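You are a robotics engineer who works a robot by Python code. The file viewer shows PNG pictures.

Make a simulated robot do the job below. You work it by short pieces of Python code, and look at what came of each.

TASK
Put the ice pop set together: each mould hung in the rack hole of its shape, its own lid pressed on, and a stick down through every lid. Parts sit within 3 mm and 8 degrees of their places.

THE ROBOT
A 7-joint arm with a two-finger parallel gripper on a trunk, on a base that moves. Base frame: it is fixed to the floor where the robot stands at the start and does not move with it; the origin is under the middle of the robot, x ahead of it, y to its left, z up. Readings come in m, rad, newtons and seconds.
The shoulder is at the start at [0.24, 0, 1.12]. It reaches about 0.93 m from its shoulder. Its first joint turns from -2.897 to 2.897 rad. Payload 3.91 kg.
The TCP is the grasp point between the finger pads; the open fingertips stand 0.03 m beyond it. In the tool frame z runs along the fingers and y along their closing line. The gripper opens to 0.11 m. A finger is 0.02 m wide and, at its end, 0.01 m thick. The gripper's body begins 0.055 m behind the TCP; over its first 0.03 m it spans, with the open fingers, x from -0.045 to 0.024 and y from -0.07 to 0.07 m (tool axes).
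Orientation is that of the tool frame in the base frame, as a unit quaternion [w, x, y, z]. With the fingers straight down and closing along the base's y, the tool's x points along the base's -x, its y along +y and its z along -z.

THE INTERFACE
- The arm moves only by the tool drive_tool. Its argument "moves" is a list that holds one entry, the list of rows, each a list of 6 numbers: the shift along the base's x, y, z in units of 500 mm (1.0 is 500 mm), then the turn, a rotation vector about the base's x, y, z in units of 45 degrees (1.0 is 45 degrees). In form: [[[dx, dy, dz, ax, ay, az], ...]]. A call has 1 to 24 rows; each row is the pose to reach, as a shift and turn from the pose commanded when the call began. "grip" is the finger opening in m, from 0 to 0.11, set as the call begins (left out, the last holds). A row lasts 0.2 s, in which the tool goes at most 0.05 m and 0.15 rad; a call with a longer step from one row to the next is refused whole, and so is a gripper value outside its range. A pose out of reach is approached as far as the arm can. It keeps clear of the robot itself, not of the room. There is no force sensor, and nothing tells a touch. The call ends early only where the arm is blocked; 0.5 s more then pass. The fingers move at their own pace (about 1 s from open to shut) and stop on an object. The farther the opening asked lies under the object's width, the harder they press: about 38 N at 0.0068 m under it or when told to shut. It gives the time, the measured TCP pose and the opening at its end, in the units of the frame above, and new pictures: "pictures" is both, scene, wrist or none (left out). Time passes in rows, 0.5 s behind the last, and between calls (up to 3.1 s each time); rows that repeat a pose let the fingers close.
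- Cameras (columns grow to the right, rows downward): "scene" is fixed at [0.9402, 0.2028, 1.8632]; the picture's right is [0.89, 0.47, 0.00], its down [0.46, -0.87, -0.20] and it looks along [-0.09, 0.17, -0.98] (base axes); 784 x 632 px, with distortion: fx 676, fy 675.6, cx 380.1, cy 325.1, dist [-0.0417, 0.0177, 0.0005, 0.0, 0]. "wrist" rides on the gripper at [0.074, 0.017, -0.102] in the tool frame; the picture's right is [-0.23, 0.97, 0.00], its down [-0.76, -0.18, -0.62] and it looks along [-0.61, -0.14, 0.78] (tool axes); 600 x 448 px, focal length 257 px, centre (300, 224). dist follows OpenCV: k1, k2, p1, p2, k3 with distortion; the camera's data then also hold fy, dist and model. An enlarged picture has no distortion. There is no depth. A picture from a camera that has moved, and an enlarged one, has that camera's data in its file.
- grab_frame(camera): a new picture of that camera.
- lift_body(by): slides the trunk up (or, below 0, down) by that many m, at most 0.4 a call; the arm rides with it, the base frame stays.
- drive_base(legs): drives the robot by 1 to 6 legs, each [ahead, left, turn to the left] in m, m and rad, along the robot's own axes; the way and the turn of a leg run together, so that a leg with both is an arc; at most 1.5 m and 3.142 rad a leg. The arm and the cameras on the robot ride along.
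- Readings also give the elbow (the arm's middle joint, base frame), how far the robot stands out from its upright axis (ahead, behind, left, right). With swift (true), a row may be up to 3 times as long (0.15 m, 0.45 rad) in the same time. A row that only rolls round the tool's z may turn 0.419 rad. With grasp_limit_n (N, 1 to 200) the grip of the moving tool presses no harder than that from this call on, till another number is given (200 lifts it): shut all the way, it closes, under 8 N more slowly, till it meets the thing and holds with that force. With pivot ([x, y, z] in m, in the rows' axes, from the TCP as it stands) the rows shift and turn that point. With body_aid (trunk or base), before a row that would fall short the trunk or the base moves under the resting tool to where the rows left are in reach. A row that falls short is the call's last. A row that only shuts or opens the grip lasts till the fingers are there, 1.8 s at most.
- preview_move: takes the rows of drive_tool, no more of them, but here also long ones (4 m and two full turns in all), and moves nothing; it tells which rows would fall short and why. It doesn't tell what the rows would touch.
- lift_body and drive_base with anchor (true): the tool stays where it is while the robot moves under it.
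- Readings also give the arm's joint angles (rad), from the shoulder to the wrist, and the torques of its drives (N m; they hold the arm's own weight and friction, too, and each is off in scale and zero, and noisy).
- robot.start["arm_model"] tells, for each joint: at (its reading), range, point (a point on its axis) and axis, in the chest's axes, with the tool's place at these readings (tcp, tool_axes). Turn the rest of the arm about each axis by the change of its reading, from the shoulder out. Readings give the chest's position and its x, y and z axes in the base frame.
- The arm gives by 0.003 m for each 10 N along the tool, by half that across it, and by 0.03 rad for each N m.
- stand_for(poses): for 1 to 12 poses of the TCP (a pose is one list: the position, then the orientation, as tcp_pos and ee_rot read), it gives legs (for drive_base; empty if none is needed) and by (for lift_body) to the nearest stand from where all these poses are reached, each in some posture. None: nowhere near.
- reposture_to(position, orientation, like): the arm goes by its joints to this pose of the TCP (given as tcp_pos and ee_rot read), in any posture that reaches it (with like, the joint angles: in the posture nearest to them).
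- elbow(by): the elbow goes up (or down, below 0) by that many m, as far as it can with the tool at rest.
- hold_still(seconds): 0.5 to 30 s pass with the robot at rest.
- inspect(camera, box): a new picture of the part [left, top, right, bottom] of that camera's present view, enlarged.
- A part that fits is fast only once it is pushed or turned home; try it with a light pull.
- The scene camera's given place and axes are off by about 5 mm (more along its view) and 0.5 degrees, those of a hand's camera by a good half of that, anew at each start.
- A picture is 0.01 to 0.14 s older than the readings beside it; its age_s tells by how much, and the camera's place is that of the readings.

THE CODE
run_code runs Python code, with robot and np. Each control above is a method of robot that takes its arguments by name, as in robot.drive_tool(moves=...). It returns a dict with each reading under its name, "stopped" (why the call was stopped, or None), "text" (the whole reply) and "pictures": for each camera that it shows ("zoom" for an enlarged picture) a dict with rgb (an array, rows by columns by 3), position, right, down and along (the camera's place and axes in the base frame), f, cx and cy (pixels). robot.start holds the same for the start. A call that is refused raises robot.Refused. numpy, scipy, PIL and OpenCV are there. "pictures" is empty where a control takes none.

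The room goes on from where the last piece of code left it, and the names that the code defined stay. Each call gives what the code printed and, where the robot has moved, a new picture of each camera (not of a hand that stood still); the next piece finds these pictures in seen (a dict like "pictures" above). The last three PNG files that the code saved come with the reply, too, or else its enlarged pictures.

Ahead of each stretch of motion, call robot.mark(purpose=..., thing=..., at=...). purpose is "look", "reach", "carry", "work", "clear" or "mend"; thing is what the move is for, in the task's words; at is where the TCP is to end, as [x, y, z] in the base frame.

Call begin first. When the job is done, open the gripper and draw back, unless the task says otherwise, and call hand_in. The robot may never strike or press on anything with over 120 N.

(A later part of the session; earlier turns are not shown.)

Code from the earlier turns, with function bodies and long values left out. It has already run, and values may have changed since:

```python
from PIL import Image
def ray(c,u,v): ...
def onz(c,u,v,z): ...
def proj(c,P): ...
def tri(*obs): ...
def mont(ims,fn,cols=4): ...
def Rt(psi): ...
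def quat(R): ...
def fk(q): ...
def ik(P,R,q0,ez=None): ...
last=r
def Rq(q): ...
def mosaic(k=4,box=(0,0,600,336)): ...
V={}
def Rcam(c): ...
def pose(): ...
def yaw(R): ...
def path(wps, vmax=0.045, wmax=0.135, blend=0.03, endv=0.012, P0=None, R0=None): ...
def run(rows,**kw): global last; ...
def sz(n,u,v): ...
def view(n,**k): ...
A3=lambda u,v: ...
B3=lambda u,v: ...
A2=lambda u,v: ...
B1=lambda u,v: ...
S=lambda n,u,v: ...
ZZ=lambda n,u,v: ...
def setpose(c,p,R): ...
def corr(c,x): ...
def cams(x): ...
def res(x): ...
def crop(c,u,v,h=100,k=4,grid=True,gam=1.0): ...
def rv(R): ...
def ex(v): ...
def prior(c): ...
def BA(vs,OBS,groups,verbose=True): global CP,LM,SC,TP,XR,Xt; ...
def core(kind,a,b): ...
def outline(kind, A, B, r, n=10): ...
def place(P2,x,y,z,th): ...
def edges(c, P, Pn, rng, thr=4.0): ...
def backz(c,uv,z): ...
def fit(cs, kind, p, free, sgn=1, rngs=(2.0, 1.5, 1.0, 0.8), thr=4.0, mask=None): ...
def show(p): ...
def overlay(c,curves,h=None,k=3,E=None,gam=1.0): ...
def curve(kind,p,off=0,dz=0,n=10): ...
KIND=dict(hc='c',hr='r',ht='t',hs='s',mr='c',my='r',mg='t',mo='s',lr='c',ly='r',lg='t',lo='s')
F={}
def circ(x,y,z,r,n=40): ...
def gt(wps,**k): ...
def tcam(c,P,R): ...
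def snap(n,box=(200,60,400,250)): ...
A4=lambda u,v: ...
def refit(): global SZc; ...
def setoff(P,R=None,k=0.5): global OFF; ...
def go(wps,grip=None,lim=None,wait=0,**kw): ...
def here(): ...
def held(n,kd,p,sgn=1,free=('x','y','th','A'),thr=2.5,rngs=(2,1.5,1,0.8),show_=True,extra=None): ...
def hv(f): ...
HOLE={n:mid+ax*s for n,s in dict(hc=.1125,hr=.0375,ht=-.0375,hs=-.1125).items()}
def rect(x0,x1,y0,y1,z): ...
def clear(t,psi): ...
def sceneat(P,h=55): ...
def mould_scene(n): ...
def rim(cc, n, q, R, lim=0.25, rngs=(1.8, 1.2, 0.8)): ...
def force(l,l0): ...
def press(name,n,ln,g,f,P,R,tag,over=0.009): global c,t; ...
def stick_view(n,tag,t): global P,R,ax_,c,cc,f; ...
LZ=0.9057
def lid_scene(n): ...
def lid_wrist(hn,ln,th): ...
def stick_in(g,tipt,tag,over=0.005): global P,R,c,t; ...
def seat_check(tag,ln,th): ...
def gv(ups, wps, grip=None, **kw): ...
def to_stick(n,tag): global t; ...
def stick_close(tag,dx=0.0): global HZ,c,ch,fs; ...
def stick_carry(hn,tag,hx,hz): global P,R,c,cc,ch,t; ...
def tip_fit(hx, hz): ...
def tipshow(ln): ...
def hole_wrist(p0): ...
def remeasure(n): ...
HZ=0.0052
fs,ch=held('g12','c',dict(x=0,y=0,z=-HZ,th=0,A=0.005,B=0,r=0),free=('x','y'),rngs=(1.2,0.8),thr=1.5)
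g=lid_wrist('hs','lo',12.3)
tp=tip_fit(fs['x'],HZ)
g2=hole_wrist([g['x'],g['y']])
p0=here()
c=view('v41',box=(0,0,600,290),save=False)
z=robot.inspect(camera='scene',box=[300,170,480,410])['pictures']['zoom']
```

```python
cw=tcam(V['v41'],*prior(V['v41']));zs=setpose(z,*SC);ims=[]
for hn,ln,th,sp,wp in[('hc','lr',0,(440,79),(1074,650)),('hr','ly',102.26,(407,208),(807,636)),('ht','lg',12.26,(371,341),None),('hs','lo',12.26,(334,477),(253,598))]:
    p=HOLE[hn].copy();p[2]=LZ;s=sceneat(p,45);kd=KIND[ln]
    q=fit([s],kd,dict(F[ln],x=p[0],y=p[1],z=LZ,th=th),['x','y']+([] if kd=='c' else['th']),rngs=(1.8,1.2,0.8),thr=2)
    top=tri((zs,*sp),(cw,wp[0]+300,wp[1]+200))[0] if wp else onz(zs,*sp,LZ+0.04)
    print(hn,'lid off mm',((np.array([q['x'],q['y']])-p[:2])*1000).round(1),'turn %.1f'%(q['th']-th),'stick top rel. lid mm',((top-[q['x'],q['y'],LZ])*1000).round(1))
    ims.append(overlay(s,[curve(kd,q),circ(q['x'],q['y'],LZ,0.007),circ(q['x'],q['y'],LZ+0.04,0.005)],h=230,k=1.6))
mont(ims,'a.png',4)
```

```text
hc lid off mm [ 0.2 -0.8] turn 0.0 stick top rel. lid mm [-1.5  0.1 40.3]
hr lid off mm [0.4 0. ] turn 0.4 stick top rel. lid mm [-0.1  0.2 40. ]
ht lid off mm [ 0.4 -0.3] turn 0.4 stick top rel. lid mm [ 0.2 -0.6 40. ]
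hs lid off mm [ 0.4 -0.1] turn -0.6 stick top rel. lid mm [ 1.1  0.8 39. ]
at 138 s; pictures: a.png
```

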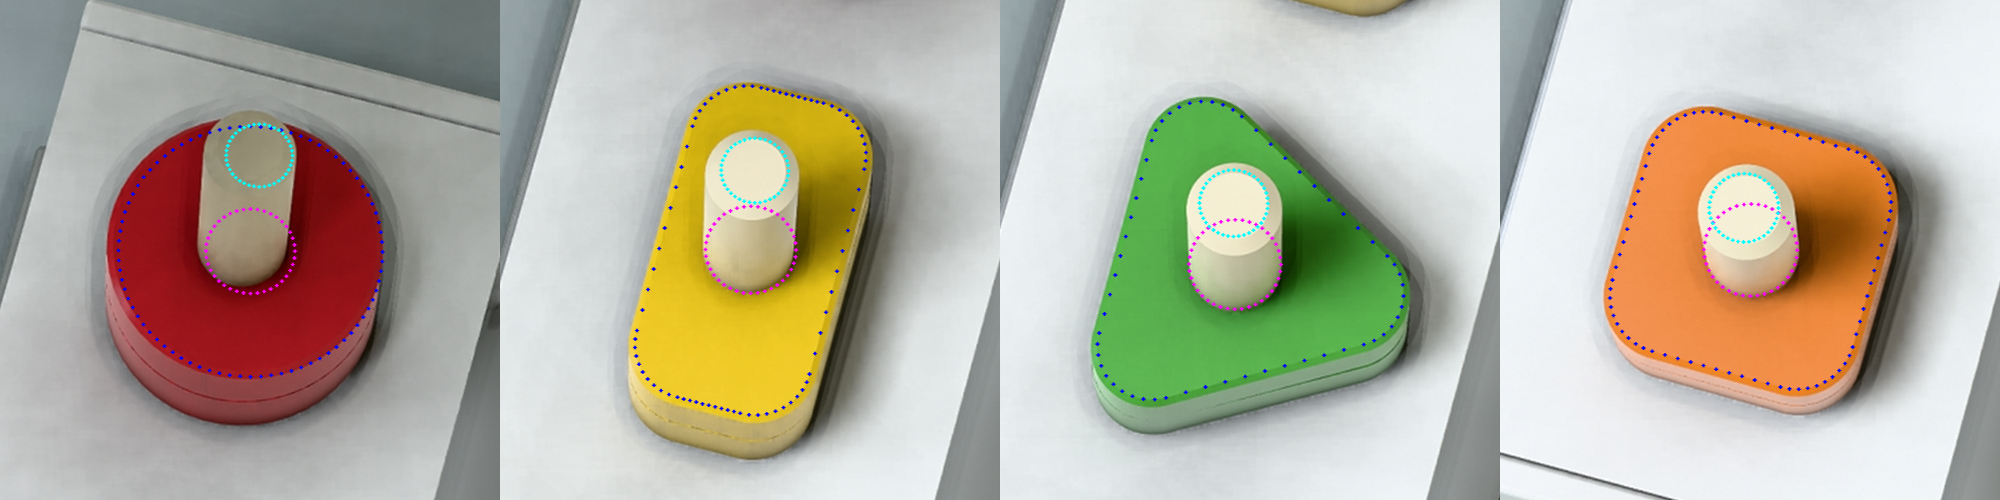

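Request:
hand_in()

```text
Handed in.
```

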